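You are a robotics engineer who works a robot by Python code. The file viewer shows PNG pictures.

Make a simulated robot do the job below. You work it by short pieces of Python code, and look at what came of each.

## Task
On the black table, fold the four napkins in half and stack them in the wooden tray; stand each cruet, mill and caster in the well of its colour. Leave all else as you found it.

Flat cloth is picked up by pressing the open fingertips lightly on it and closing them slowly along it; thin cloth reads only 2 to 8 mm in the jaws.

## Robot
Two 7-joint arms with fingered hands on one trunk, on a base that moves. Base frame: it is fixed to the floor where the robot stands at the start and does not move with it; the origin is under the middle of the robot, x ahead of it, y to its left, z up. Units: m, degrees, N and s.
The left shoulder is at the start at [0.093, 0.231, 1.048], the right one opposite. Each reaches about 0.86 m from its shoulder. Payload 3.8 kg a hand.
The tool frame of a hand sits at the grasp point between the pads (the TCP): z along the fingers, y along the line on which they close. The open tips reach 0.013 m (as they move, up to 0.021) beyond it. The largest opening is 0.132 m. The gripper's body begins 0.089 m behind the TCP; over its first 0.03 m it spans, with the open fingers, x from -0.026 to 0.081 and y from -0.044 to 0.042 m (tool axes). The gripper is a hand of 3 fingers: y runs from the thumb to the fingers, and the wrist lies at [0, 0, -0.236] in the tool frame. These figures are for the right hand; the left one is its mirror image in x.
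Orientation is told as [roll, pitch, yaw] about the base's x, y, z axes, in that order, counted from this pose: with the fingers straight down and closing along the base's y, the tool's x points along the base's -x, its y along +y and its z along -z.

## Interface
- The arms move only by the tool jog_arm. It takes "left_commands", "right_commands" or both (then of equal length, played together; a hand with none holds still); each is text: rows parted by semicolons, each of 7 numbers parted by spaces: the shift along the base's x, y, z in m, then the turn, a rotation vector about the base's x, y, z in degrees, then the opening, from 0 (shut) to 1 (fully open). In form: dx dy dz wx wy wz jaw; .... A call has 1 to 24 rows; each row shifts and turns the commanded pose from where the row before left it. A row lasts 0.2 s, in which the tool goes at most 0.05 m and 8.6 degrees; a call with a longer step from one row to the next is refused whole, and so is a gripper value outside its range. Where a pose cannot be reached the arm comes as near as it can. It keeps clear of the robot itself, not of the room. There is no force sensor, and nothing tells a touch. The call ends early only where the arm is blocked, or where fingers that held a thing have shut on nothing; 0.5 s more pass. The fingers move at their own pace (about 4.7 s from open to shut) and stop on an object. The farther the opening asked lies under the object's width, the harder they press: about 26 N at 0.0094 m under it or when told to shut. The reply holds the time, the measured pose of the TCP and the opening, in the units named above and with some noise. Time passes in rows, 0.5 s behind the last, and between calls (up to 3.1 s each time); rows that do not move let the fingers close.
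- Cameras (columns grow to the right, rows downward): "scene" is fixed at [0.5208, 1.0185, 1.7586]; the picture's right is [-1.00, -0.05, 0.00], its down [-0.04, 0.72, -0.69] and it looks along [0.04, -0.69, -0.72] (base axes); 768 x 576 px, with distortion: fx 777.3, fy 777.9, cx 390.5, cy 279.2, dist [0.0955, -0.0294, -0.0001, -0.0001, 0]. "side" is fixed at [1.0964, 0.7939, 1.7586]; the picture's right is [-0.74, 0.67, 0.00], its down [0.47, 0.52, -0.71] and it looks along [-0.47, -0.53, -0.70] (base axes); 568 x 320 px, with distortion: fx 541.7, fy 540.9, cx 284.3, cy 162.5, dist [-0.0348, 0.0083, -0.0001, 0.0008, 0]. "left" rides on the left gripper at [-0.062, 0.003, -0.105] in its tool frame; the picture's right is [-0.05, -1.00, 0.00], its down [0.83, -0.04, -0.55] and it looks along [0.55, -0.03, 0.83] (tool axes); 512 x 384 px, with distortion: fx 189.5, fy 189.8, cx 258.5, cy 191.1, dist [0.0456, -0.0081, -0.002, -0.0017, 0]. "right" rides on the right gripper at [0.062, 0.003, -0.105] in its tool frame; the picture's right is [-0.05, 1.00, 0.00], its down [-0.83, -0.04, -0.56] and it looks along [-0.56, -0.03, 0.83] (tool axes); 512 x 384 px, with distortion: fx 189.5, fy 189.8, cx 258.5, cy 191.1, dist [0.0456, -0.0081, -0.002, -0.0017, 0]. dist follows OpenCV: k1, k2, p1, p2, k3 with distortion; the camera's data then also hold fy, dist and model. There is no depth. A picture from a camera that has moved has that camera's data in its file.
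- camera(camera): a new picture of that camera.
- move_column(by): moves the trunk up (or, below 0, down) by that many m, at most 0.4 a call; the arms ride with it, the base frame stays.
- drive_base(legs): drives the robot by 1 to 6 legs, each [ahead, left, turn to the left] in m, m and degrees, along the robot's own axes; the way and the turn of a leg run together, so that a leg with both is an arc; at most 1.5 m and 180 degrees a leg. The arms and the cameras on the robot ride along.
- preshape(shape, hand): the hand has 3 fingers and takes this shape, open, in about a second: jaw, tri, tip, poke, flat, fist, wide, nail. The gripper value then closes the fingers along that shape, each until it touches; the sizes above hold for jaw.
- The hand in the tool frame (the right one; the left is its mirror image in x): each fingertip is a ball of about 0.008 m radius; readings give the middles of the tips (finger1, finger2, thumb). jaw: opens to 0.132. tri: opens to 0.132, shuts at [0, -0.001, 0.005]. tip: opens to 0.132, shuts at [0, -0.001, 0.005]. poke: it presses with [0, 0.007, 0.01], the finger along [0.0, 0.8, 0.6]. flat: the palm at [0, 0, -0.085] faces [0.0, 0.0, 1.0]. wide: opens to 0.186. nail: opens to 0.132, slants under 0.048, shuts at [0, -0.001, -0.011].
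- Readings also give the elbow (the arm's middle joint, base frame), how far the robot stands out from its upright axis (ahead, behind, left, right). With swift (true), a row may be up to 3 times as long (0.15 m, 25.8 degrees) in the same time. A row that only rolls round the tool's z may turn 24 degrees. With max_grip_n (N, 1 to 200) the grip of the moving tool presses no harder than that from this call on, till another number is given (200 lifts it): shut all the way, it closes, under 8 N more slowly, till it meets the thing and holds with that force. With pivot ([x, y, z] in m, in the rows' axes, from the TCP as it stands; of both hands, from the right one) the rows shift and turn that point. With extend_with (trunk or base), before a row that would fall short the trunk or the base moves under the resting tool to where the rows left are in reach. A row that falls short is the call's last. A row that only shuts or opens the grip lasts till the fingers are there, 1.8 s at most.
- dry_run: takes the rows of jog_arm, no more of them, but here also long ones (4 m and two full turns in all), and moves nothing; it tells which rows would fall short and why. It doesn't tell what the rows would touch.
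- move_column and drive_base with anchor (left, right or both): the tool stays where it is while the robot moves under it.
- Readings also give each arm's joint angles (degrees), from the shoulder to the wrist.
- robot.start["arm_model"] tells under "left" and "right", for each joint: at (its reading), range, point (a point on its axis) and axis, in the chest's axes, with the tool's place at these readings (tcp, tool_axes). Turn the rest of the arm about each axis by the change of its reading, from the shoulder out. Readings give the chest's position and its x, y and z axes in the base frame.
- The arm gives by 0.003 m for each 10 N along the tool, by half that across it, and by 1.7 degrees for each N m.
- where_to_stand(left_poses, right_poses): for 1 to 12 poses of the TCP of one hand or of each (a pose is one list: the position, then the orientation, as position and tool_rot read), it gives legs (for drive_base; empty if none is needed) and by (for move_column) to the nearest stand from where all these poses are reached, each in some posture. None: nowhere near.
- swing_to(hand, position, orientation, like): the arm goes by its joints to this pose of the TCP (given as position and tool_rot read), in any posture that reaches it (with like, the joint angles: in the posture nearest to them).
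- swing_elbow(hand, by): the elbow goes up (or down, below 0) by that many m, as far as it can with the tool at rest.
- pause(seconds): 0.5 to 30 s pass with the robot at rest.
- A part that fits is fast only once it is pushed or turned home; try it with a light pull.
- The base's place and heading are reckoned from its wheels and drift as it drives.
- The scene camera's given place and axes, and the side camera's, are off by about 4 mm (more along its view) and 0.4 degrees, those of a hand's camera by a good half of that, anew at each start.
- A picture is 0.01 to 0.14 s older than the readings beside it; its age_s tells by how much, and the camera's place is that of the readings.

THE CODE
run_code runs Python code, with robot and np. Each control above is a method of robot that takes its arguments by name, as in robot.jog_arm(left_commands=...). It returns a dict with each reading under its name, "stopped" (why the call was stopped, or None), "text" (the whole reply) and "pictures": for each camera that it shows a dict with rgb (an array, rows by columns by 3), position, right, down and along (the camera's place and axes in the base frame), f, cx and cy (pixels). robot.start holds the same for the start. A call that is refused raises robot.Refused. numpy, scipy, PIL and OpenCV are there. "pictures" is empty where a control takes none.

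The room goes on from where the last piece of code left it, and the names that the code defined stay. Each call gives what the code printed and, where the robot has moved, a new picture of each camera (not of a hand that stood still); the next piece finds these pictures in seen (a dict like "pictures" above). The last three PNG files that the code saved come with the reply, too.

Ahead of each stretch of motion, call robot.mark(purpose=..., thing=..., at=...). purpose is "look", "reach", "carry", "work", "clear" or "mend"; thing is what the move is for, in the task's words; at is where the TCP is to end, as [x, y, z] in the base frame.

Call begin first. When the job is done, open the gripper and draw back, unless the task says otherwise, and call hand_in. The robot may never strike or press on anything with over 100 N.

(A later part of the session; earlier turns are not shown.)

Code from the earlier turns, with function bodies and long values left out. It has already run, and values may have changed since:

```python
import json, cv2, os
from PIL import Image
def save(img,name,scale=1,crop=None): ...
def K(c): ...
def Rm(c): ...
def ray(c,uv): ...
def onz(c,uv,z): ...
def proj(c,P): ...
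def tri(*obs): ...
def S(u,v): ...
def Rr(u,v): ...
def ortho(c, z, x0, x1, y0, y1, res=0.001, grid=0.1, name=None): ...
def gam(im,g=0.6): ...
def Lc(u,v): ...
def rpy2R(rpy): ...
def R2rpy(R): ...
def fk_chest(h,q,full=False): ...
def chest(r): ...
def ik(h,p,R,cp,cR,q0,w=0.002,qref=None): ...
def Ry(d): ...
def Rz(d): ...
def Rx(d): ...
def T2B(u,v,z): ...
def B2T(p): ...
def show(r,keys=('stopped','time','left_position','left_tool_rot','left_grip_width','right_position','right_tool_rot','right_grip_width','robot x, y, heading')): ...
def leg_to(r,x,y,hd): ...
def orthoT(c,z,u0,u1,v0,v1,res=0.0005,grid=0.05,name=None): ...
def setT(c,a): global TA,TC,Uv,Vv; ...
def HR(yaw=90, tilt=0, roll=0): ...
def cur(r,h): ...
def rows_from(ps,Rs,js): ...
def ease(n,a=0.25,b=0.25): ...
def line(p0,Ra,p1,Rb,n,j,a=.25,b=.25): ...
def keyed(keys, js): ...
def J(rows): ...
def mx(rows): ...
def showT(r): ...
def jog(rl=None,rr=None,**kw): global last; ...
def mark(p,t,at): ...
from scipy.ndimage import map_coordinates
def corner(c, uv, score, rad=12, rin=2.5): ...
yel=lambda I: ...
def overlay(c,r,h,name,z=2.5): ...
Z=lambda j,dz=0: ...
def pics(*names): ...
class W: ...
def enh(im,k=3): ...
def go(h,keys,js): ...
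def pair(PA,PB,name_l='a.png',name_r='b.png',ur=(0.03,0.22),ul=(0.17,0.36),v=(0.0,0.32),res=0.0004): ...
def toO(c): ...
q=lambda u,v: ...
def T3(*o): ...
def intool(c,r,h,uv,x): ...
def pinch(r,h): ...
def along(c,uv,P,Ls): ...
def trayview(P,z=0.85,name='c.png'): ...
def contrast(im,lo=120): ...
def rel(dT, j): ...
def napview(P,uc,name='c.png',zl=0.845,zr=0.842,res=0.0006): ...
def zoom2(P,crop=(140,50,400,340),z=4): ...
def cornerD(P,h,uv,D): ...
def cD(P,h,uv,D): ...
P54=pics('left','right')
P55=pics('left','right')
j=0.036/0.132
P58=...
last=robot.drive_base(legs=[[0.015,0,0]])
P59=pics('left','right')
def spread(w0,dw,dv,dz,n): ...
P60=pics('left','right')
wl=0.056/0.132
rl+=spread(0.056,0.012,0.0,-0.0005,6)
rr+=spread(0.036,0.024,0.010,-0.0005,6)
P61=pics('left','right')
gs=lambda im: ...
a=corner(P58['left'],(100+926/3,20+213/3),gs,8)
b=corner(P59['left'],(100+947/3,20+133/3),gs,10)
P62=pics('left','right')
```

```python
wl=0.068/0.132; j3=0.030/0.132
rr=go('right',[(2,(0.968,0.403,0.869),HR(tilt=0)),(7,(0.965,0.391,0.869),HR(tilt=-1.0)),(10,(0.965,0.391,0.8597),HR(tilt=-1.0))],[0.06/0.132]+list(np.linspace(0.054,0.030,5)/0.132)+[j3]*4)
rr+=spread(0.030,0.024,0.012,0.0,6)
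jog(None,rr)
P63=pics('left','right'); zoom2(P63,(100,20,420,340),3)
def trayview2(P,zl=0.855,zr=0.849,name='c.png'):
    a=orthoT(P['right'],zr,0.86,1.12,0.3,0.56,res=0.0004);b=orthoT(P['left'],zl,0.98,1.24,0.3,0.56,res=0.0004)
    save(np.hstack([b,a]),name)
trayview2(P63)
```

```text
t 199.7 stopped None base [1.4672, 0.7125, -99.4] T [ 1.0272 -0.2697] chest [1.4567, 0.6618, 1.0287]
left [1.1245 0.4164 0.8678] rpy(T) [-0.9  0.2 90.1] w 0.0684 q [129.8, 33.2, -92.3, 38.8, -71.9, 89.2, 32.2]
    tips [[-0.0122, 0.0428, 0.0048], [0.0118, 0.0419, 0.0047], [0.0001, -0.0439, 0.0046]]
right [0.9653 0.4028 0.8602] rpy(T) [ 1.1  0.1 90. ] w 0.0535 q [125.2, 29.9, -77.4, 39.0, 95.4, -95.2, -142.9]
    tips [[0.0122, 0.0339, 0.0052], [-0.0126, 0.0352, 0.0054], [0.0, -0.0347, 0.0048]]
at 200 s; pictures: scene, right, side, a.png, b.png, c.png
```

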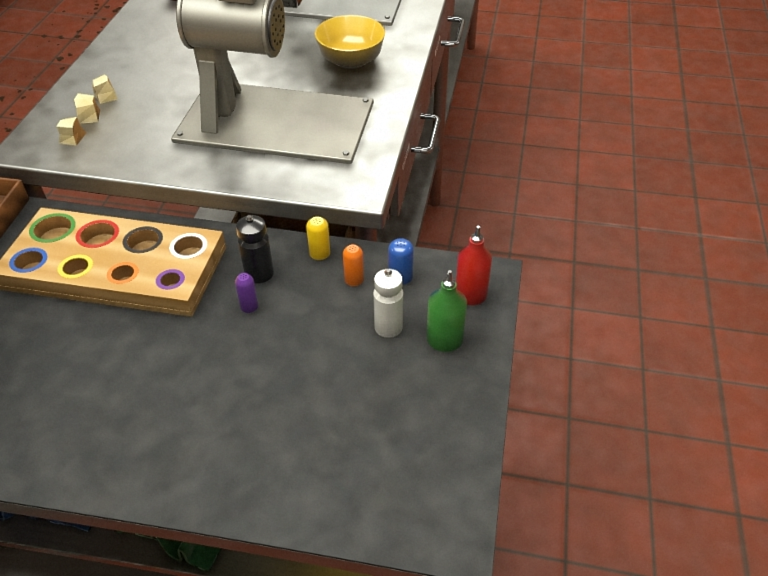

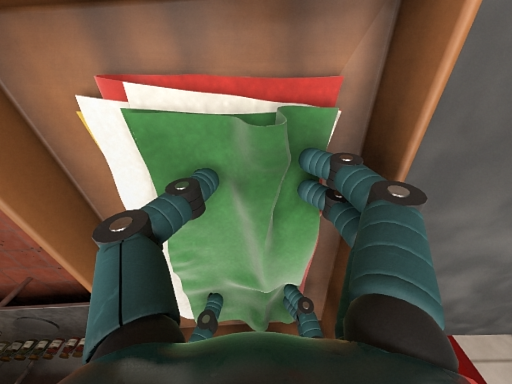

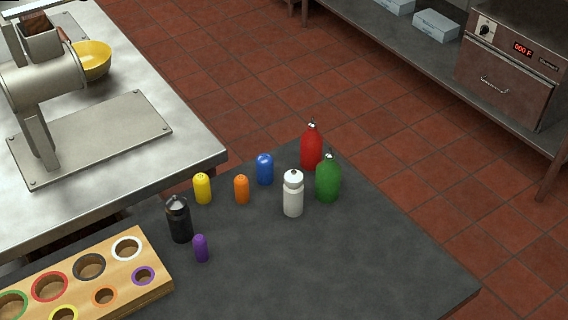

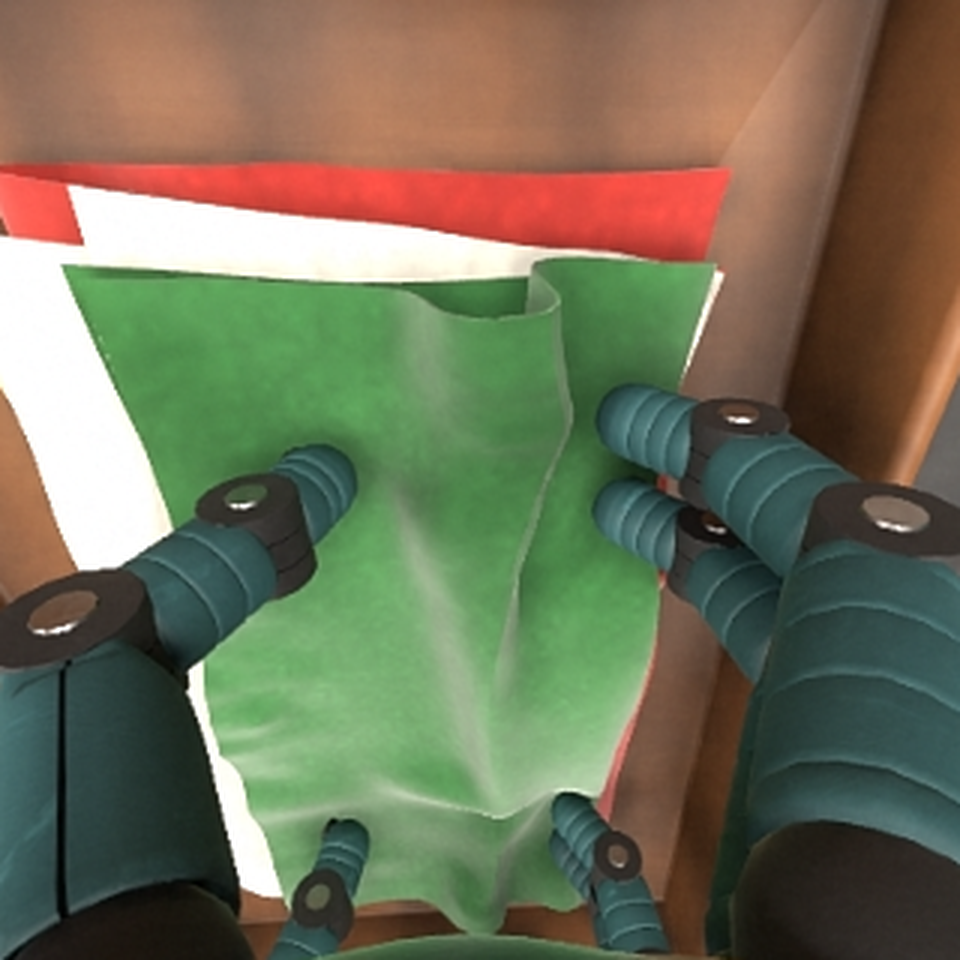

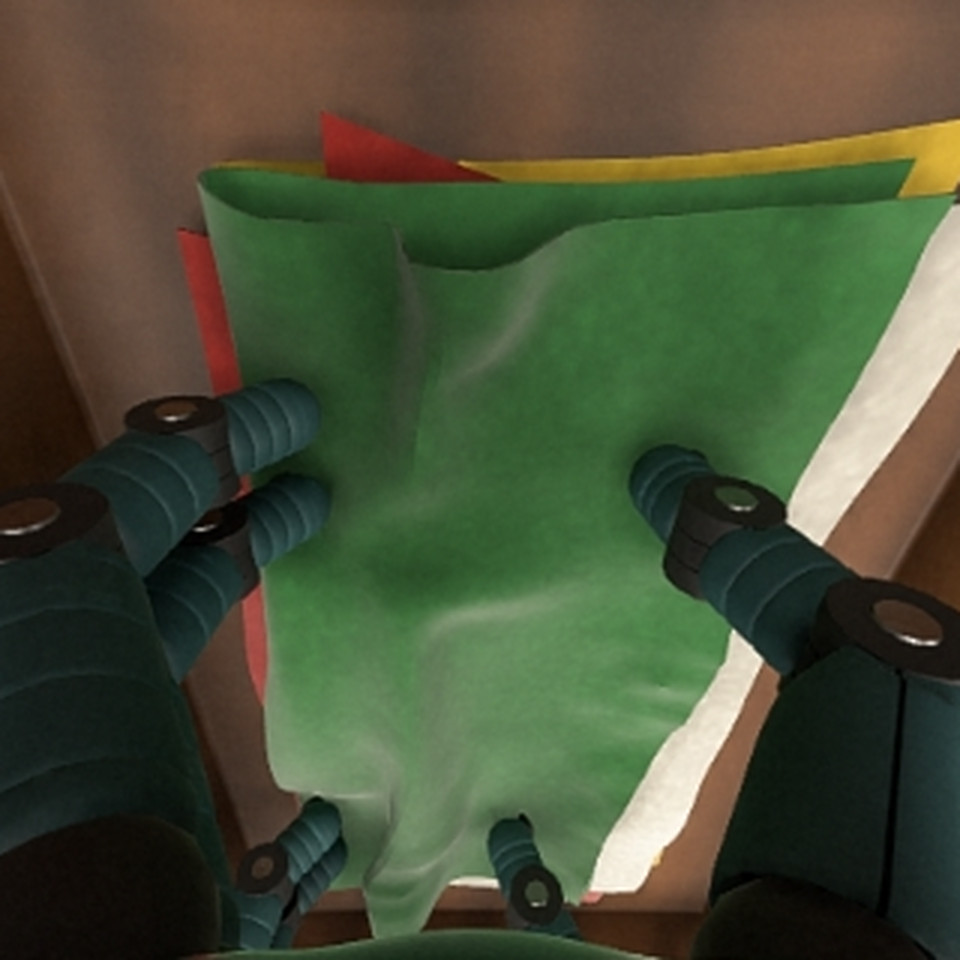

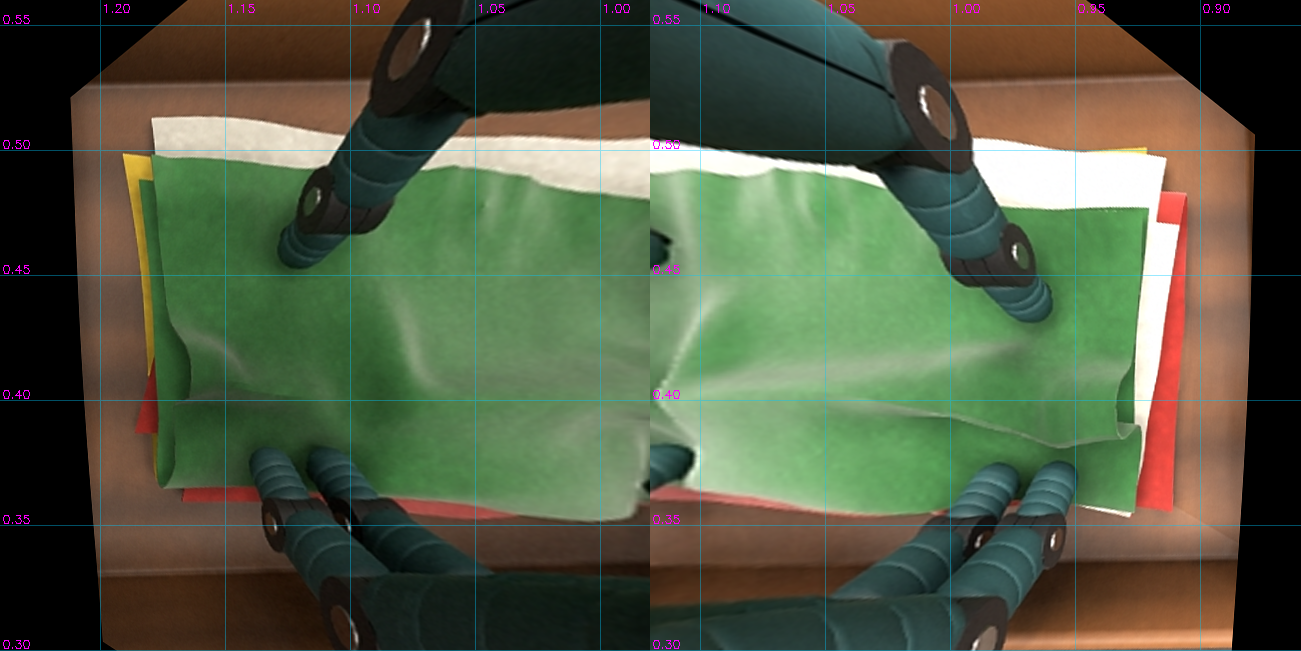

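```python
rr=spread(0.054,0.017,0.005,0.0,5)
jog(None,rr)
mark('clear','green napkin',T2B(1.125,0.39,0.96))
rl=go('left',[(2,(1.125,0.416,0.885),HR(tilt=2)),(6,(1.125,0.39,0.96),HR(tilt=4))],wl)
rr=go('right',[(2,(0.965,0.408,0.878),HR(tilt=1)),(6,(0.965,0.385,0.955),HR(tilt=4))],0.071/0.132)
jog(rl,rr)
P64=pics('left','right'); zoom2(P64,(100,20,420,340),3); trayview2(P64)
```

```text
t 200.9 stopped None base [1.4672, 0.7125, -99.4] T [ 1.0272 -0.2697] chest [1.4566, 0.6618, 1.0287]
left [1.1245 0.4164 0.8678] rpy(T) [-0.9  0.2 90.1] w 0.0679 q [129.8, 33.2, -92.3, 38.8, -71.9, 89.2, 32.2]
    tips [[-0.0122, 0.0428, 0.0048], [0.0118, 0.0419, 0.0047], [0.0001, -0.0439, 0.0046]]
right [0.965  0.4078 0.86  ] rpy(T) [ 1.1  0.1 89.9] w 0.0691 q [125.5, 28.3, -77.4, 35.2, 95.2, -95.3, -145.0]
    tips [[0.0125, 0.0431, 0.0047], [-0.0114, 0.0427, 0.0055], [0.0002, -0.0436, 0.004]]
t 202.6 stopped None base [1.4672, 0.7125, -99.4] T [ 1.0272 -0.2697] chest [1.4566, 0.6617, 1.0284]
left [1.1259 0.3894 0.9596] rpy(T) [-4.  -0.4 89.9] w 0.0682 q [138.4, 41.0, -90.7, 51.9, -71.5, 93.7, 39.5]
    tips [[-0.0122, 0.0428, 0.0048], [0.0118, 0.0419, 0.0047], [-0.0004, -0.0433, 0.0042]]
right [0.9653 0.3858 0.9551] rpy(T) [-3.8  0.  89.9] w 0.0696 q [132.9, 36.9, -76.3, 50.5, 97.2, -99.2, -135.8]
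    tips [[0.0125, 0.0431, 0.0047], [-0.0114, 0.0427, 0.0055], [0.0002, -0.0436, 0.004]]
at 203 s; pictures: scene, right, left, side, a.png, b.png, c.png
```

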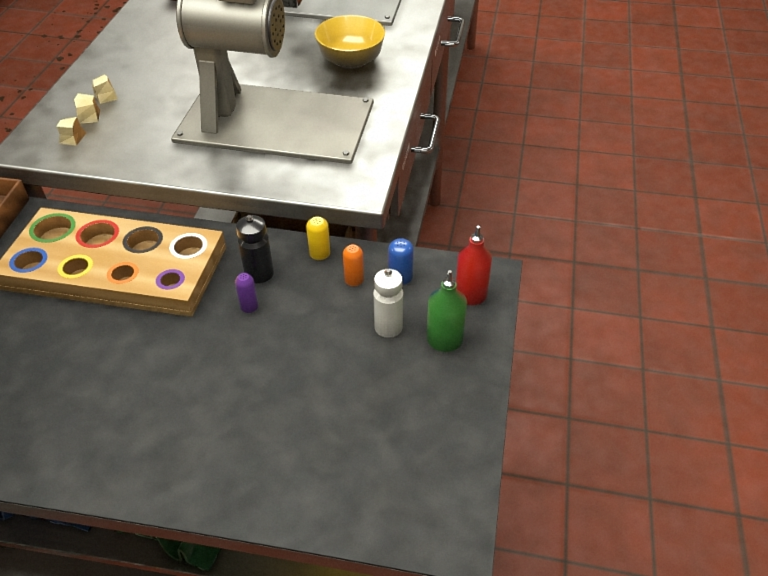

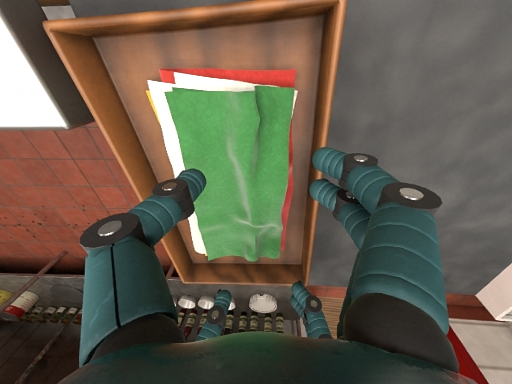

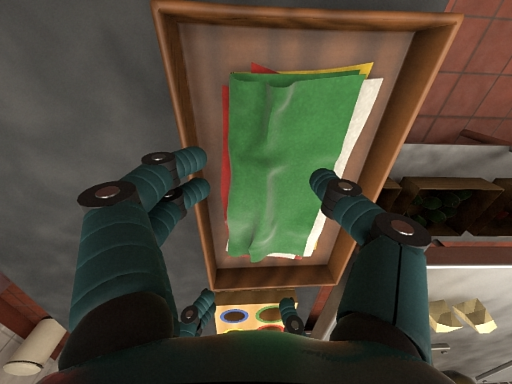

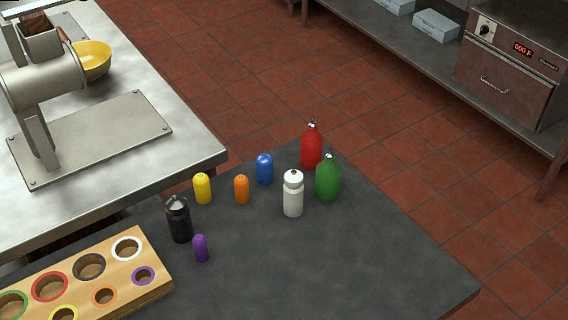

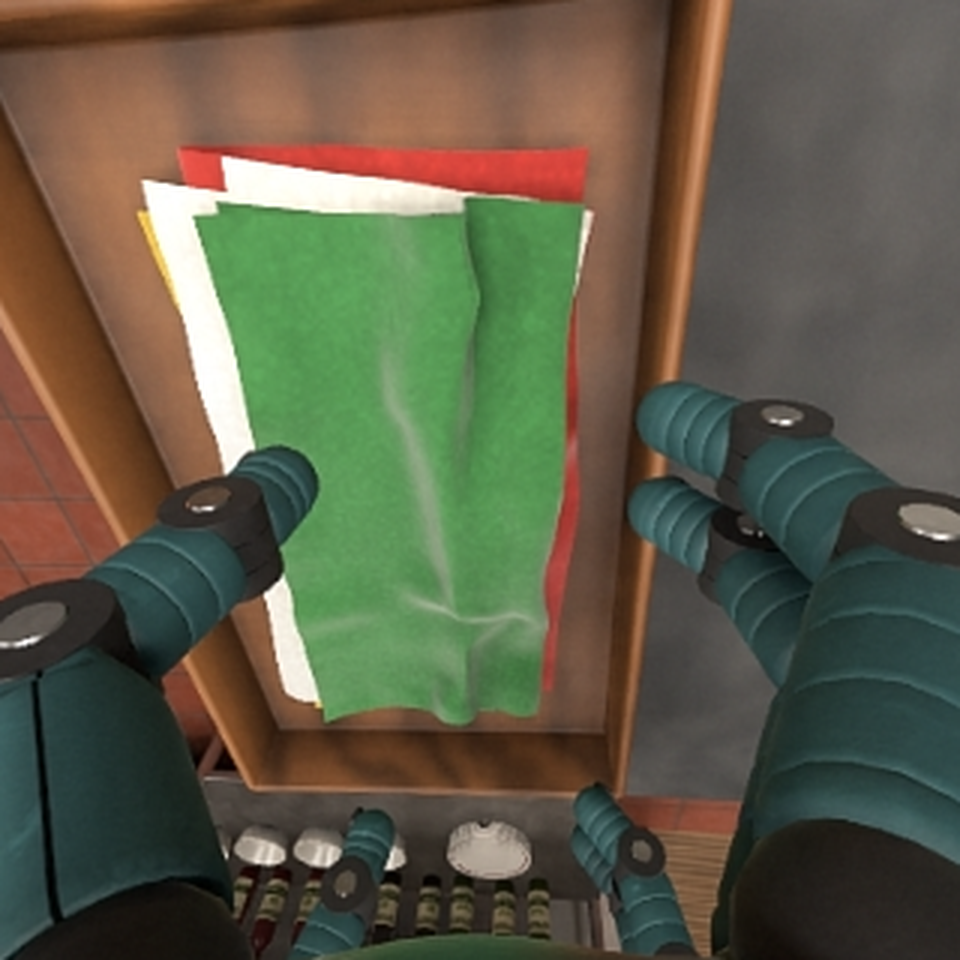

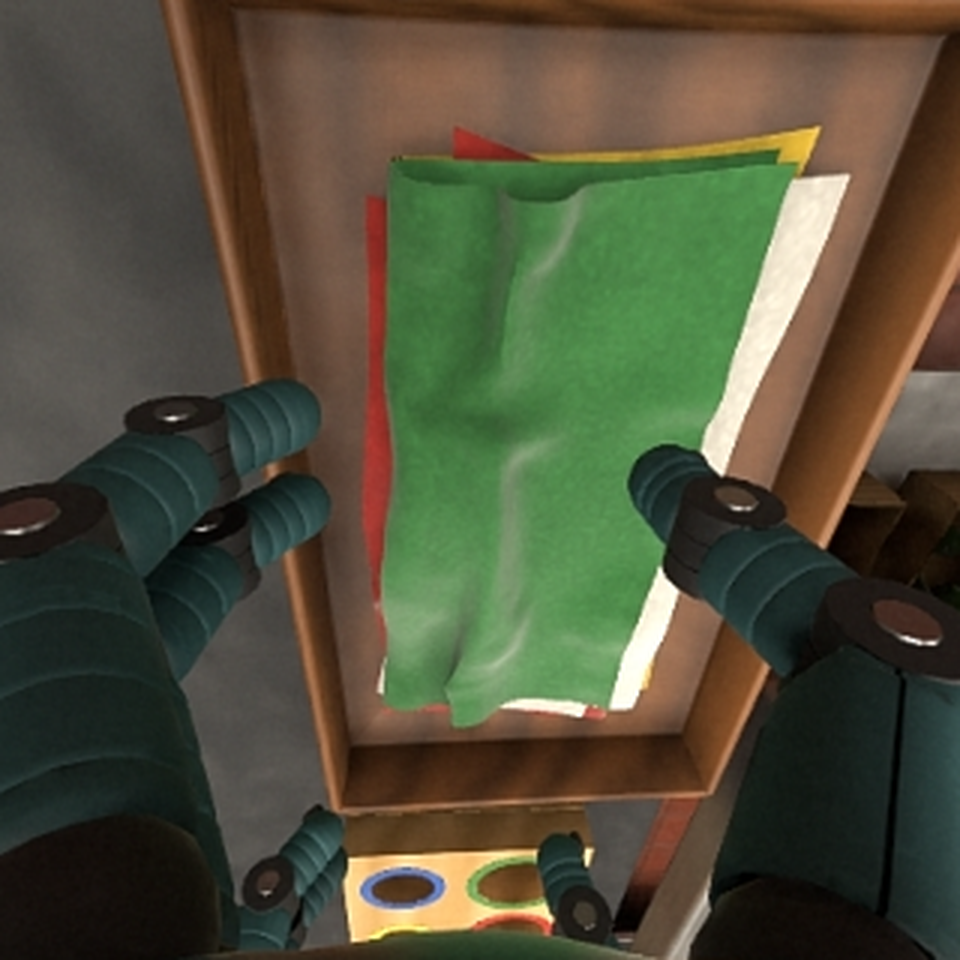

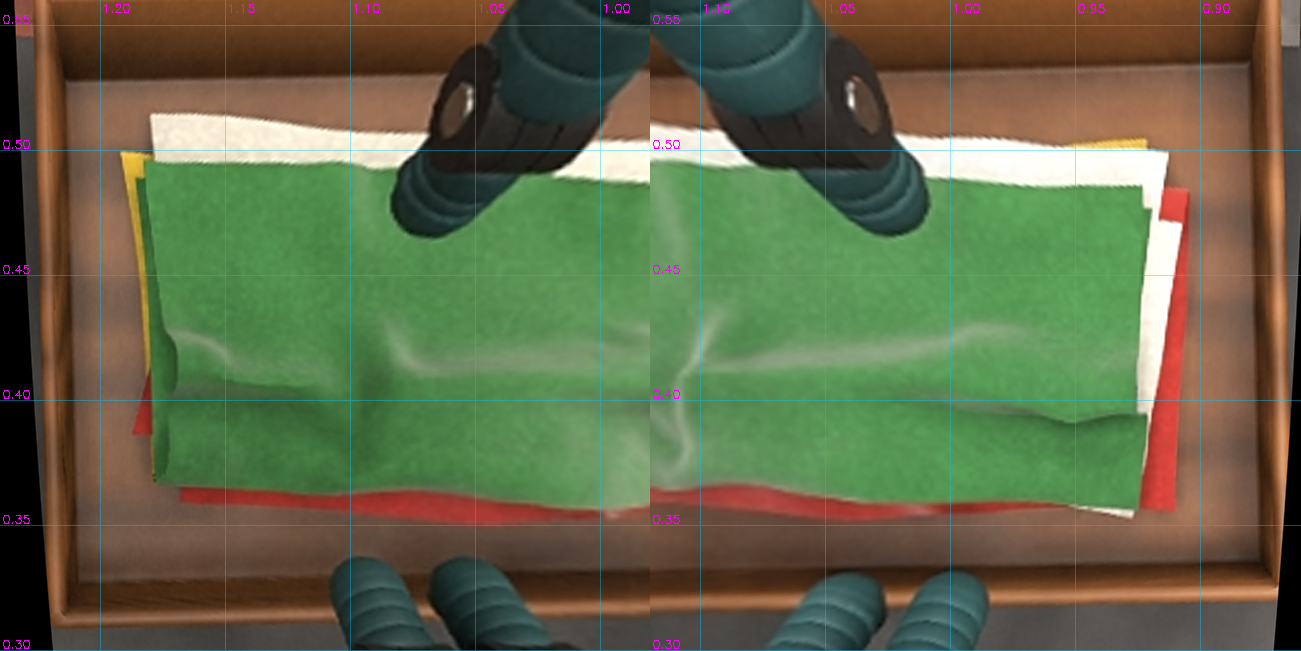

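```python
c=P64['right']; p,R=cur(last,'right')
def tool_ray(uv):
    o,d=ray(c,uv); return R.T@(o-p),R.T@d
def onx(uv,x):
    o,d=tool_ray(uv); return np.round(o+d*(x-o[0])/d[0],4)
print(R.T@(np.array(c['position'])-p))
D={0.006:[(299,158),(350,185),(226,185),(164,213)],0.036:[(332,158),(384,188),(194,184),(134,220)],0.0535:[(346,158),(399,191),(181,186),(120,224)],0.069:[(360,158),(411,194),(169,186),(111,229)],0.087:[(373,160),(420,194),(160,187),(105,231)]}
for w,L in D.items():
    print(w,onx(L[0],0.021),onx(L[1],0.023),onx(L[2],0.009),onx(L[3],0.011))
S=pics('scene','side')
save(S['scene']['rgb'],'a.png',4,(220,200,520,360));save(S['scene']['rgb'],'b.png',5,(0,195,240,325));save(S['side']['rgb'],'c.png',5,(150,110,360,275))
```

```text
[ 0.0623  0.003  -0.1051]
0.006 [ 0.021   0.0219 -0.014 ] [ 0.023   0.0352 -0.0447] [ 0.009  -0.0173 -0.0178] [ 0.011  -0.0401 -0.0419]
0.036 [ 0.021   0.038  -0.0161] [ 0.023   0.0457 -0.0477] [ 0.009  -0.0353 -0.0154] [ 0.011  -0.0507 -0.0456]
0.0535 [ 0.021   0.0445 -0.017 ] [ 0.023   0.0495 -0.0499] [ 0.009  -0.0419 -0.0169] [ 0.011  -0.0551 -0.0477]
0.069 [ 0.021   0.0509 -0.0179] [ 0.023   0.0521 -0.0519] [ 0.009  -0.0486 -0.0164] [ 0.011  -0.0569 -0.0504]
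0.087 [ 0.021   0.0556 -0.0208] [ 0.023   0.0548 -0.0522] [ 0.009  -0.0532 -0.0171] [ 0.011  -0.0586 -0.0513]
at 203 s; pictures: a.png, b.png, c.png
```

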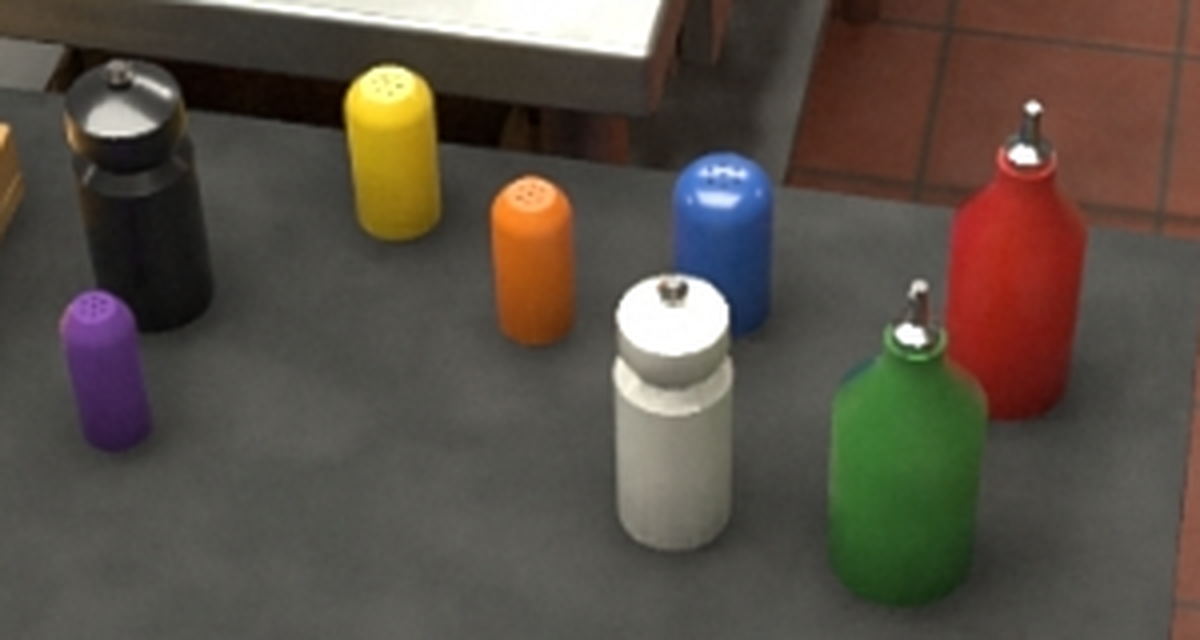

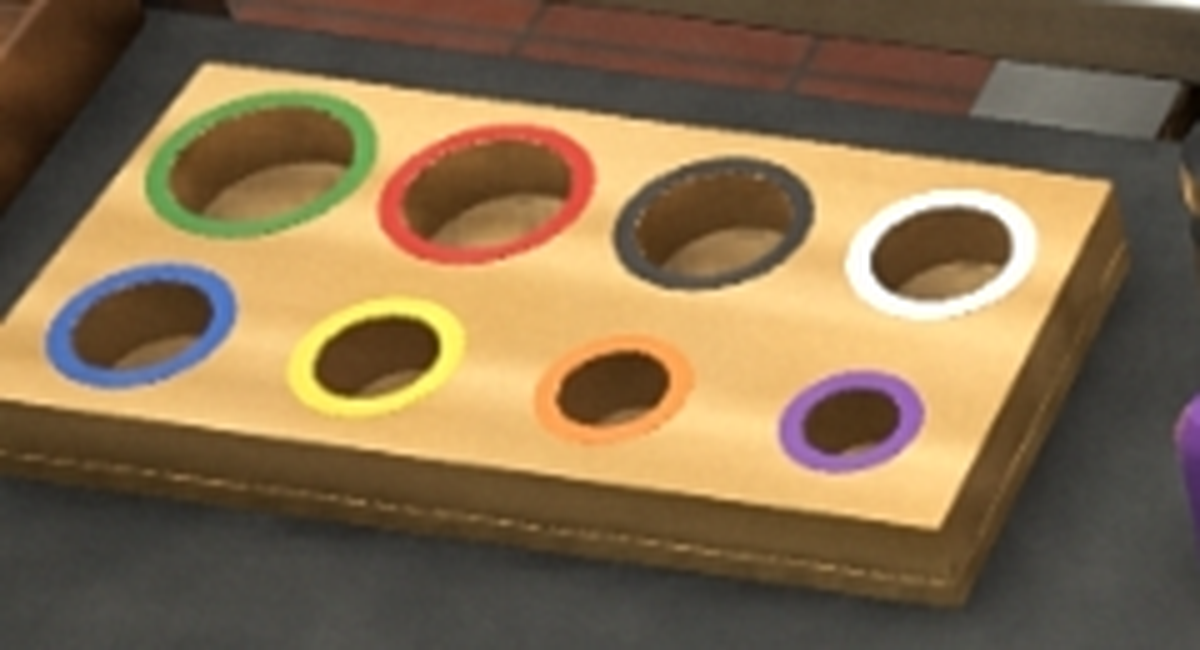

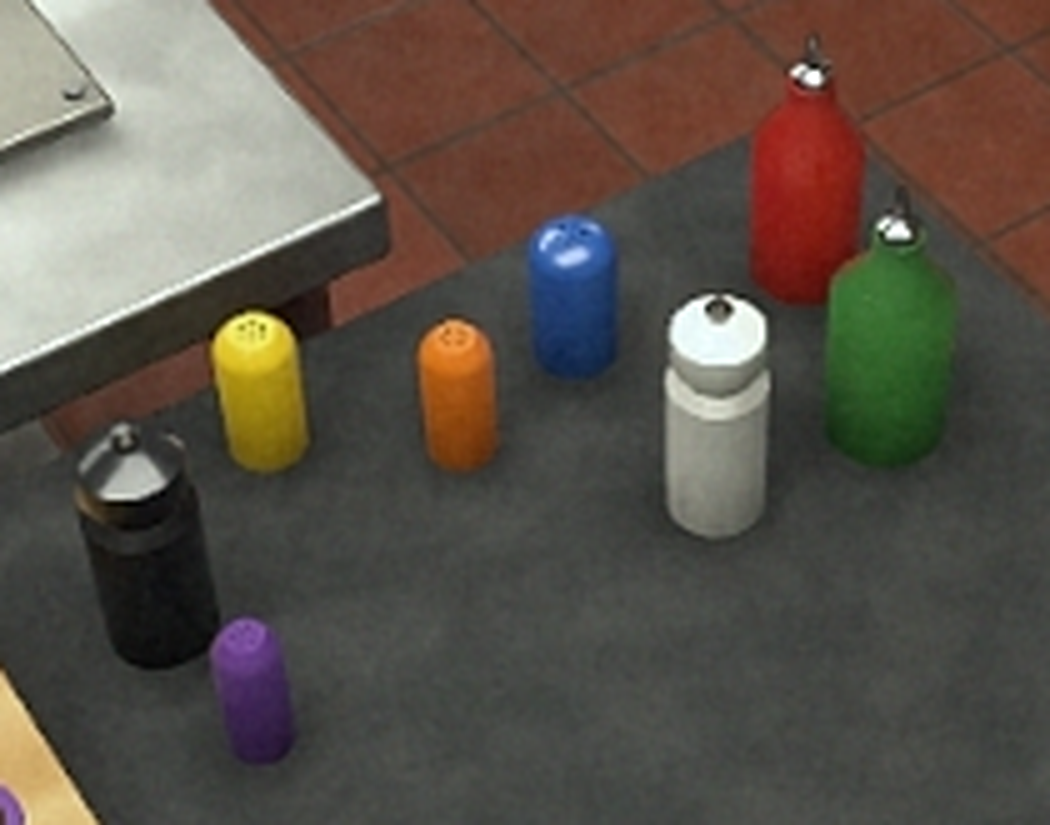

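```python
from scipy.optimize import least_squares
def avgpics(name,n=4):
    L=[robot.camera(camera=name)['pictures'][name] for i in range(n)]
    c=dict(L[0]); c['rgb']=np.mean([x['rgb'].astype(float) for x in L],0).round().astype('u1'); return c
SC0=avgpics('scene'); SD0=avgpics('side')
def samp(c,P,order=1):
    uv=proj(c,P); im=c['rgb'].astype(float)
    return np.stack([map_coordinates(im[...,k],[uv[:,1],uv[:,0]],order=order,mode='nearest') for k in range(3)],-1)
def circfit(c,ctr,r,z,span=0.004,n=72,it=3,sel=None,fixr=False,minc=25):
    # edge points of a horizontal circle at height z; returns centre (base frame), radius, rms, count
    ctr=np.array(ctr[:2],float)
    for k in range(it):
        th=np.linspace(0,2*np.pi,n,endpoint=False); rs=np.arange(-span,span+1e-9,0.0002)
        D=np.stack([np.cos(th),np.sin(th)],1)
        P=np.concatenate([(ctr+D[:,None]*(r+rs)[None,:,None]),np.full((n,len(rs),1),z)],-1)
        I=samp(c,P.reshape(-1,3)).reshape(n,len(rs),3)
        a=I[:,:3].mean(1);b=I[:,-3:].mean(1);d=b-a;con=np.linalg.norm(d,axis=1)
        t=np.einsum('ijk,ik->ij',I-a[:,None],d)/np.maximum(con**2,1)[:,None]
        e=rs[-1]-np.clip(t,0,1).mean(1)*(rs[-1]-rs[0])
        ok=con>minc
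        if sel is not None: ok&=sel(a,b,th)
        pts=(ctr+D*(r+e)[:,None])[ok]
        if len(pts)<8: return None
        f=lambda x: np.linalg.norm(pts-x[:2],axis=1)-(r if fixr else x[2])
        s=least_squares(f,[*ctr,r],loss='soft_l1',f_scale=0.0003); ctr=s.x[:2]
        if not fixr: r=s.x[2]
    return ctr,r,float(np.median(abs(s.fun))),len(pts)
wp={'green':(260,165),'red':(487,194),'black':(713,223),'white':(941,254),'blue':(141,325),'yellow':(377,356),'orange':(614,388),'purple':(851,421)}
r0={'green':.0305,'red':.028,'black':.026,'white':.024,'blue':.0215,'yellow':.02,'orange':.018,'purple':.016}
WELLW={}
with W():
  for k,(x,y) in wp.items():
    p=onz(SC0,(x/5,195+y/5),0.873)
    a=circfit(SC0,p,r0[k],0.873,0.0035); b=circfit(SC0,p,r0[k]+0.007,0.873,0.0035,minc=15)
    WELLW[k]=(np.r_[b[0],0.873],a[1],b[1])
    print(k,B2T(np.r_[a[0],0.873]),round(a[1],4),round(a[2],5),'|',B2T(np.r_[b[0],0.873]),round(b[1],4),round(b[2],5),b[3])
```

```text
green [0.7714 0.448  0.873 ] 0.0319 0.00055 | [0.7743 0.4517 0.873 ] 0.0361 0.00012 72
red [0.6961 0.4511 0.873 ] 0.0264 0.00016 | [0.6965 0.4515 0.873 ] 0.034 9e-05 72
black [0.618  0.4505 0.873 ] 0.0242 0.00027 | [0.6186 0.4513 0.873 ] 0.0319 0.0001 72
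white [0.5408 0.4509 0.873 ] 0.0226 9e-05 | [0.5408 0.4512 0.873 ] 0.0305 0.00011 72
blue [0.775  0.3741 0.873 ] 0.0204 0.0002 | [0.775 0.374 0.873] 0.0281 9e-05 72
yellow [0.6972 0.3739 0.873 ] 0.0188 0.00013 | [0.6974 0.3742 0.873 ] 0.0261 0.0001 72
orange [0.6193 0.3736 0.873 ] 0.0167 0.00013 | [0.6192 0.3734 0.873 ] 0.0244 0.00022 72
purple [0.5414 0.3733 0.873 ] 0.0146 0.00015 | [0.5414 0.3732 0.873 ] 0.0221 5e-05 72
at 203 s; pictures: none, as the robot has not moved
```

```python
def prof(kind,r,h):
    # profile (radius, height) of a body of revolution
    if kind=='caster': return [(r*.88,0),(r,0.002),(r,h-0.8*r),(r*.88,h-0.42*r),(r*.68,h-0.15*r),(r*.45,h)]
    if kind=='mill': return [(r*.92,0),(r,0.002),(r,h*.64),(r*.72,h*.70),(r*.72,h*.73),(r*.95,h*.80),(r*.95,h*.88),(r*.2,h*.95),(r*.2,h)]
    if kind=='cruet': return [(r*.92,0),(r,0.002),(r,h*.58),(r*.8,h*.66),(r*.38,h*.76),(r*.38,h*.83),(r*.1,h*.87),(r*.08,h)]
def silh(c,base,pf,axis=(0,0,1),ss=4,box=None):
    ax=np.array(axis,float);ax/=np.linalg.norm(ax); e1=np.cross([0,1,0],ax);e1/=np.linalg.norm(e1);e2=np.cross(ax,e1)
    th=np.linspace(0,2*np.pi,48,endpoint=False); C=np.cos(th)[:,None]*e1+np.sin(th)[:,None]*e2
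    rings=[proj(c,np.array(base)+ax*z+C*r) for r,z in pf]
    if box is None:
        A=np.vstack(rings); box=(int(A[:,0].min())-6,int(A[:,1].min())-6,int(A[:,0].max())+7,int(A[:,1].max())+7)
    m=np.zeros(((box[3]-box[1])*ss,(box[2]-box[0])*ss),'u1')
    for a,b in zip(rings[:-1],rings[1:]):
        pts=((np.vstack([a,b])-box[:2]+0.5)*ss-0.5)
        cv2.fillConvexPoly(m,cv2.convexHull(np.round(pts*16).astype('i4')),1,8,4)
    return m,box
def draw_items(c,items,crop,z,name=None):
    im=np.array(Image.fromarray(np.ascontiguousarray(c['rgb'][crop[1]:crop[3],crop[0]:crop[2]])).resize(((crop[2]-crop[0])*z,(crop[3]-crop[1])*z),Image.LANCZOS))
    for it in items:
        m,_=silh(c,it[0],it[1],it[2] if len(it)>2 else (0,0,1),z,crop)
        cs,_=cv2.findContours(m,cv2.RETR_LIST,cv2.CHAIN_APPROX_NONE); cv2.drawContours(im,cs,-1,(0,255,255),1)
    if name: Image.fromarray(im).save(name)
    return im
KIND={'purple':'caster','orange':'caster','yellow':'caster','blue':'caster','white':'mill','black':'mill','red':'cruet','green':'cruet'}
TOPW={'green':(0.479,0.250,0.986),'red':(0.435,0.155,0.983),'white':(0.564,0.233,0.963),'black':(0.784,0.124,0.960),'yellow':(0.689,0.071,0.911),'orange':(0.625,0.130,0.909),'blue':(0.550,0.122,0.916),'purple':(0.786,0.199,0.906)}
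RAD={'purple':.0131,'orange':.0151,'yellow':.0171,'blue':.0191,'white':.0211,'black':.0231,'red':.0251,'green':.0271}
HT={k:v[2]-0.841 for k,v in TOPW.items()}
its=[((*TOPW[k][:2],0.841),prof(KIND[k],RAD[k],HT[k])) for k in KIND]
draw_items(SC0,its,(220,200,520,360),5,'a.png');draw_items(SD0,its,(150,110,360,275),6,'b.png');
```

```text
at 203 s; pictures: a.png, b.png
```

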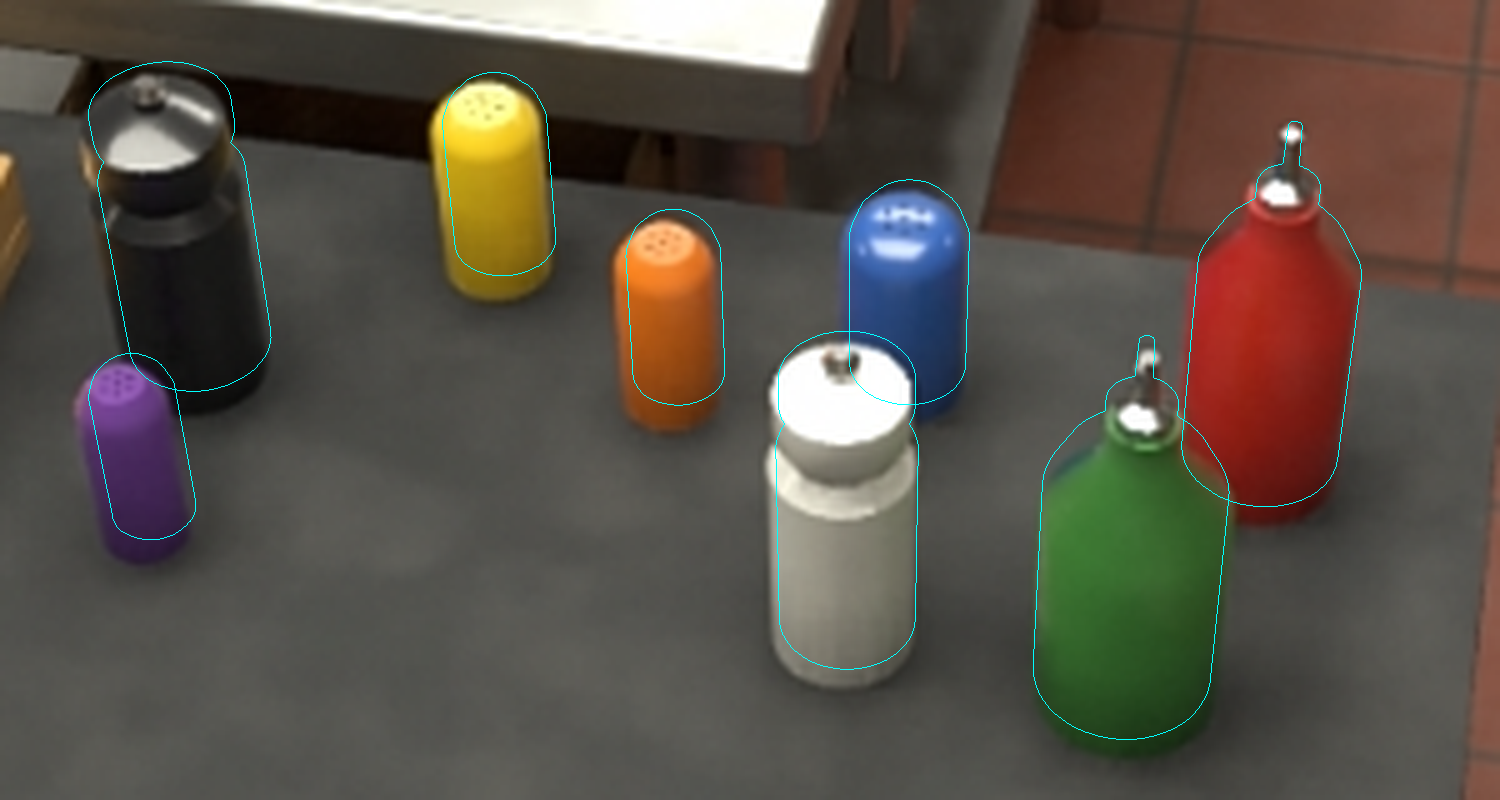

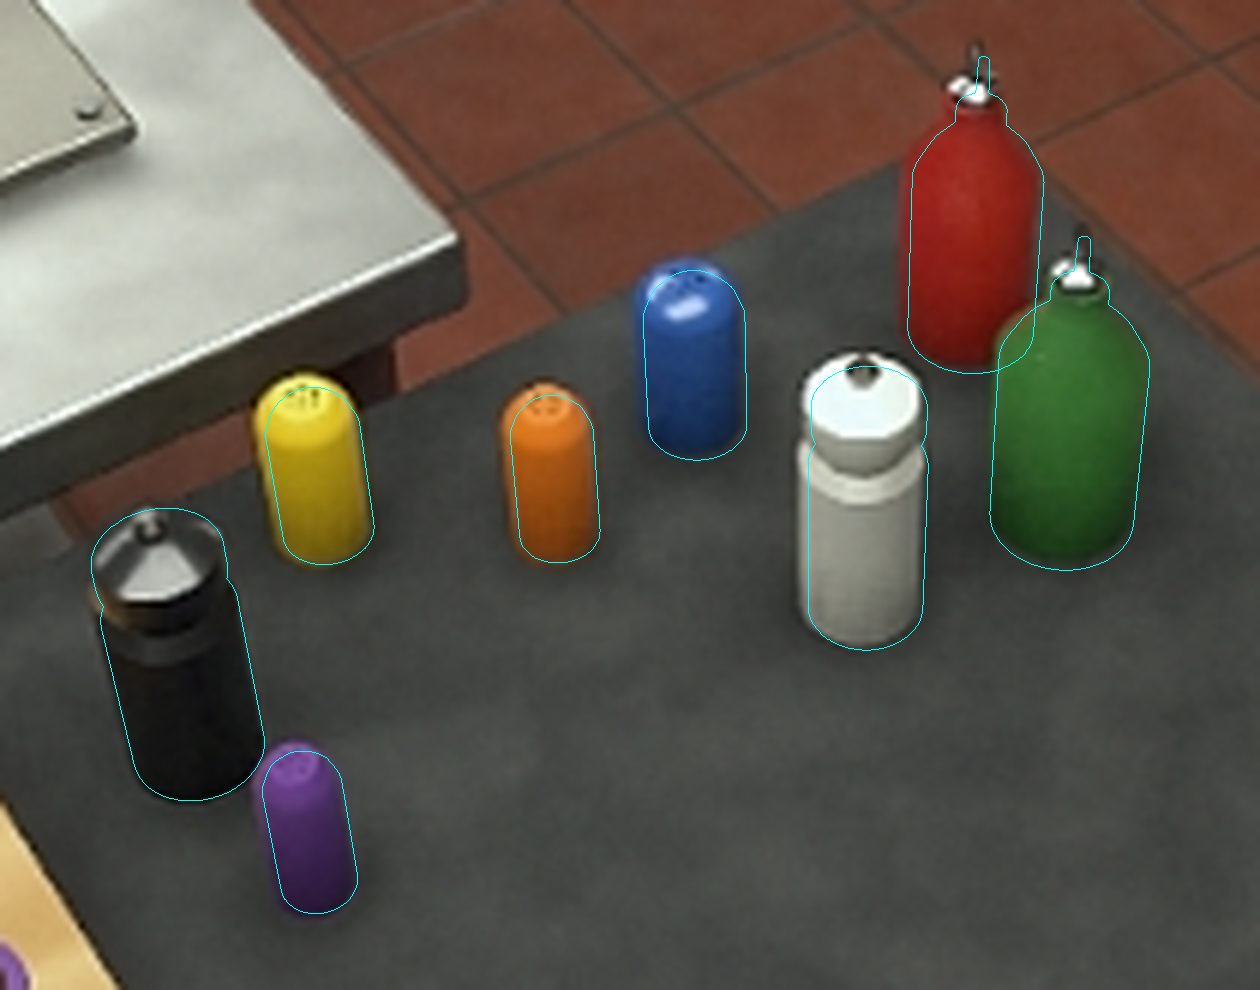

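```python
from scipy.spatial import cKDTree
from scipy.ndimage import gaussian_filter1d
TH=np.linspace(0,2*np.pi,120,endpoint=False)
def dense(pf,n=8):
    pf=np.array(pf,float); t=np.linspace(0,len(pf)-1,(len(pf)-1)*n+1)
    return np.stack([np.interp(t,np.arange(len(pf)),pf[:,k]) for k in(0,1)],1)
def frame(ax):
    ax=np.array(ax,float);ax=ax/np.linalg.norm(ax); e1=np.cross([0,1,0],ax);e1/=np.linalg.norm(e1);return e1,np.cross(ax,e1),ax
def surf(base,pf,ax,iz,th):
    e1,e2,a=frame(ax); D=dense(pf)[iz]
    return np.array(base)+D[:,1:2]*a+D[:,0:1]*(np.cos(th)[:,None]*e1+np.sin(th)[:,None]*e2)
def lin(c):
    if '_lin' not in c: c['_lin']=(c['rgb']/255.)**2.2
    return c['_lin']
def edges(c,pts,nrm,span):
    s=np.arange(-span,span+1e-6,0.25); Q=pts[:,None]+nrm[:,None]*s[None,:,None]; im=lin(c)
    I=np.stack([map_coordinates(im[...,k],[Q[...,1],Q[...,0]],order=1,mode='nearest') for k in range(3)],-1)
    G=np.linalg.norm(np.gradient(gaussian_filter1d(I**(1/2.2),1.5,axis=1),axis=1),axis=2); G[:,:2]=0;G[:,-2:]=0
    i=np.argmax(G*np.exp(-(s/span)**2*.5),1); out=np.zeros(len(pts));con=np.zeros(len(pts))
    s2=np.arange(-2,2.01,0.25); Q=pts[:,None]+nrm[:,None]*(s[i][:,None]+s2)[...,None]
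    I=np.stack([map_coordinates(im[...,k],[Q[...,1],Q[...,0]],order=1,mode='nearest') for k in range(3)],-1)**GAM
    a=I[:,:2].mean(1);b=I[:,-2:].mean(1);d=b-a;cn=np.linalg.norm(d,axis=1)
    t=np.clip(np.einsum('ijk,ik->ij',I-a[:,None],d)/np.maximum(cn**2,1e-9)[:,None],0,1)
    e=s[i]+2.125-t.mean(1)*4.25
    return e,255*np.linalg.norm(b**(1/2.2/GAM)-a**(1/2.2/GAM),axis=1)
GAM=1/2.2
def contour_pts(c,base,pf,ax,step=1.0):
    m,box=silh(c,base,pf,ax,4); cs,_=cv2.findContours(m,cv2.RETR_EXTERNAL,cv2.CHAIN_APPROX_NONE); k=max(cs,key=len)[:,0].astype(float)
    k=gaussian_filter1d(k,4,axis=0,mode='wrap'); t=np.roll(k,-2,0)-np.roll(k,2,0); n=np.stack([-t[:,1],t[:,0]],1); n/=np.linalg.norm(n,axis=1)[:,None]+1e-9
    if np.sum(n*(k-k.mean(0)))<0: n=-n
    k=(k+0.5)/4-0.5+np.array(box[:2]); st=int(4*step); k=k[::st];n=n[::st]
    nz=len(dense(pf)); IZ,TT=np.meshgrid(np.arange(nz),TH,indexing='ij'); IZ=IZ.ravel();TT=TT.ravel()
    uv=proj(c,surf(base,pf,ax,IZ,TT)); _,ii=cKDTree(uv).query(k+n*1.0,k=12)
    best=np.argmax(np.einsum('ijk,ik->ij',uv[ii]-k[:,None],n),1); ii=ii[np.arange(len(k)),best]
    return IZ[ii],TT[ii],uv[ii],n
def fitrev(cams,model,x0,spans=(5,3,2),masks=None,prior=None,minc=18,show=None,zsel=None):
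    # model(x)->list of (base,profile,axis), one per camera
    x=np.array(x0,float)
    for sp in spans:
        obs=[]
        for i,c in enumerate(cams):
            b,pf,ax=model(x)[i]; iz,th,uv,n=contour_pts(c,b,pf,ax); e,con=edges(c,uv,n,sp); tgt=uv+n*e[:,None]
            H,Wd=c['rgb'].shape[:2]; ok=(con>minc)&(uv[:,0]>4)&(uv[:,1]>4)&(uv[:,0]<Wd-5)&(uv[:,1]<H-5)
            if masks is not None and masks[i] is not None:
                ok&=~masks[i][np.clip(uv[:,1].round().astype(int),0,H-1),np.clip(uv[:,0].round().astype(int),0,Wd-1)]
            if zsel is not None: ok&=zsel(dense(pf)[iz,1])
            obs.append((iz[ok],th[ok],tgt[ok],n[ok]))
        def f(y):
            M=model(y); r=[np.einsum('ij,ij->i',proj(c,surf(*M[i],o[0],o[1]))-o[2],o[3]) for i,(c,o) in enumerate(zip(cams,obs)) if len(o[0])]
            if prior is not None: r.append((y-np.array(x0))/np.array(prior)*0.3)
            return np.concatenate(r)
        s=least_squares(f,x,loss='cauchy' if sp<4 else 'soft_l1',f_scale=0.4 if sp<4 else 1.0,x_scale=1e-3,diff_step=None); x=s.x
    fitrev.obs=obs; fitrev.res=float(np.median(abs(s.fun)))
    return x
def pf2(kind,r,h,a=0,b=0,c=0):
    if kind=='caster': return [(r-0.001,0),(r,0.001),(r,h-0.85*r+a),(r*.9+b,h-0.45*r),(r*.72+c,h-0.17*r),(r*.45,h)]
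    if kind=='mill': return [(r-0.001,0),(r,0.001),(r,h*.63+a),(r*.72,h*.69),(r*.72,h*.73),(r*.95+b,h*.80),(r*.95+b,h*.87+c),(r*.2,h*.945),(r*.2,h)]
    if kind=='cruet': return [(r-0.001,0),(r,0.001),(r,h*.56+a),(r*.8,h*.64+c),(r*.36+b,h*.745),(r*.36+b,h*.82),(r*.1,h*.87),(r*.08,h)]
FIT0={}
for k in KIND:
    kind=KIND[k]
    mod=lambda x:[((x[0],x[1],0.841),pf2(kind,*x[4:9]),(0,0,1)),((x[2],x[3],0.841),pf2(kind,*x[4:9]),(0,0,1))]
    t=TOPW[k]; x=fitrev([SC0,SD0],mod,[t[0]+0.002,t[1]+0.007,t[0]+0.002,t[1]-0.002,RAD[k],HT[k]+0.002,0,0,0],prior=[.02,.02,.02,.02,.005,.005,.003,.001,.002])
    FIT0[k]=x
    with W(): print(k,B2T([x[0],x[1],0])[:2],B2T([x[2],x[3],0])[:2],np.round(x[4:],4),round(fitrev.res,2))
draw_items(SC0,[((x[0],x[1],.841),pf2(KIND[k],*x[4:9])) for k,x in FIT0.items()],(220,200,520,360),5,'a.png');draw_items(SD0,[((x[2],x[3],.841),pf2(KIND[k],*x[4:9])) for k,x in FIT0.items()],(150,110,360,275),6,'b.png');
```

```text
purple [0.415  0.3654] [0.4173 0.3756] [ 0.0135  0.0714  0.0014 -0.0008 -0.001 ] 0.12
orange [0.2654 0.454 ] [0.2655 0.4664] [ 0.0156  0.0719  0.0016 -0.0006 -0.0005] 0.08
yellow [0.3356 0.5048] [0.3367 0.5176] [ 0.0178  0.0739  0.0039  0.0005 -0.0002] 0.08
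blue [0.1915 0.4732] [0.1913 0.4864] [ 0.0195  0.0774 -0.0012  0.0004 -0.0003] 0.1
white [0.1915 0.3636] [0.1905 0.3748] [ 0.0216  0.1378 -0.0055 -0.0006 -0.0112] 0.07
black [0.4214 0.4393] [0.424  0.4496] [ 0.0231  0.1241  0.     -0.0007  0.0009] 0.13
red [0.0736 0.4563] [0.072  0.4698] [ 0.0254  0.1399  0.0013  0.0017 -0.0024] 0.16
green [0.1029 0.3572] [0.1017 0.3684] [ 0.0277  0.146   0.0027 -0.0046 -0.0018] 0.14
at 203 s; pictures: a.png, b.png
```

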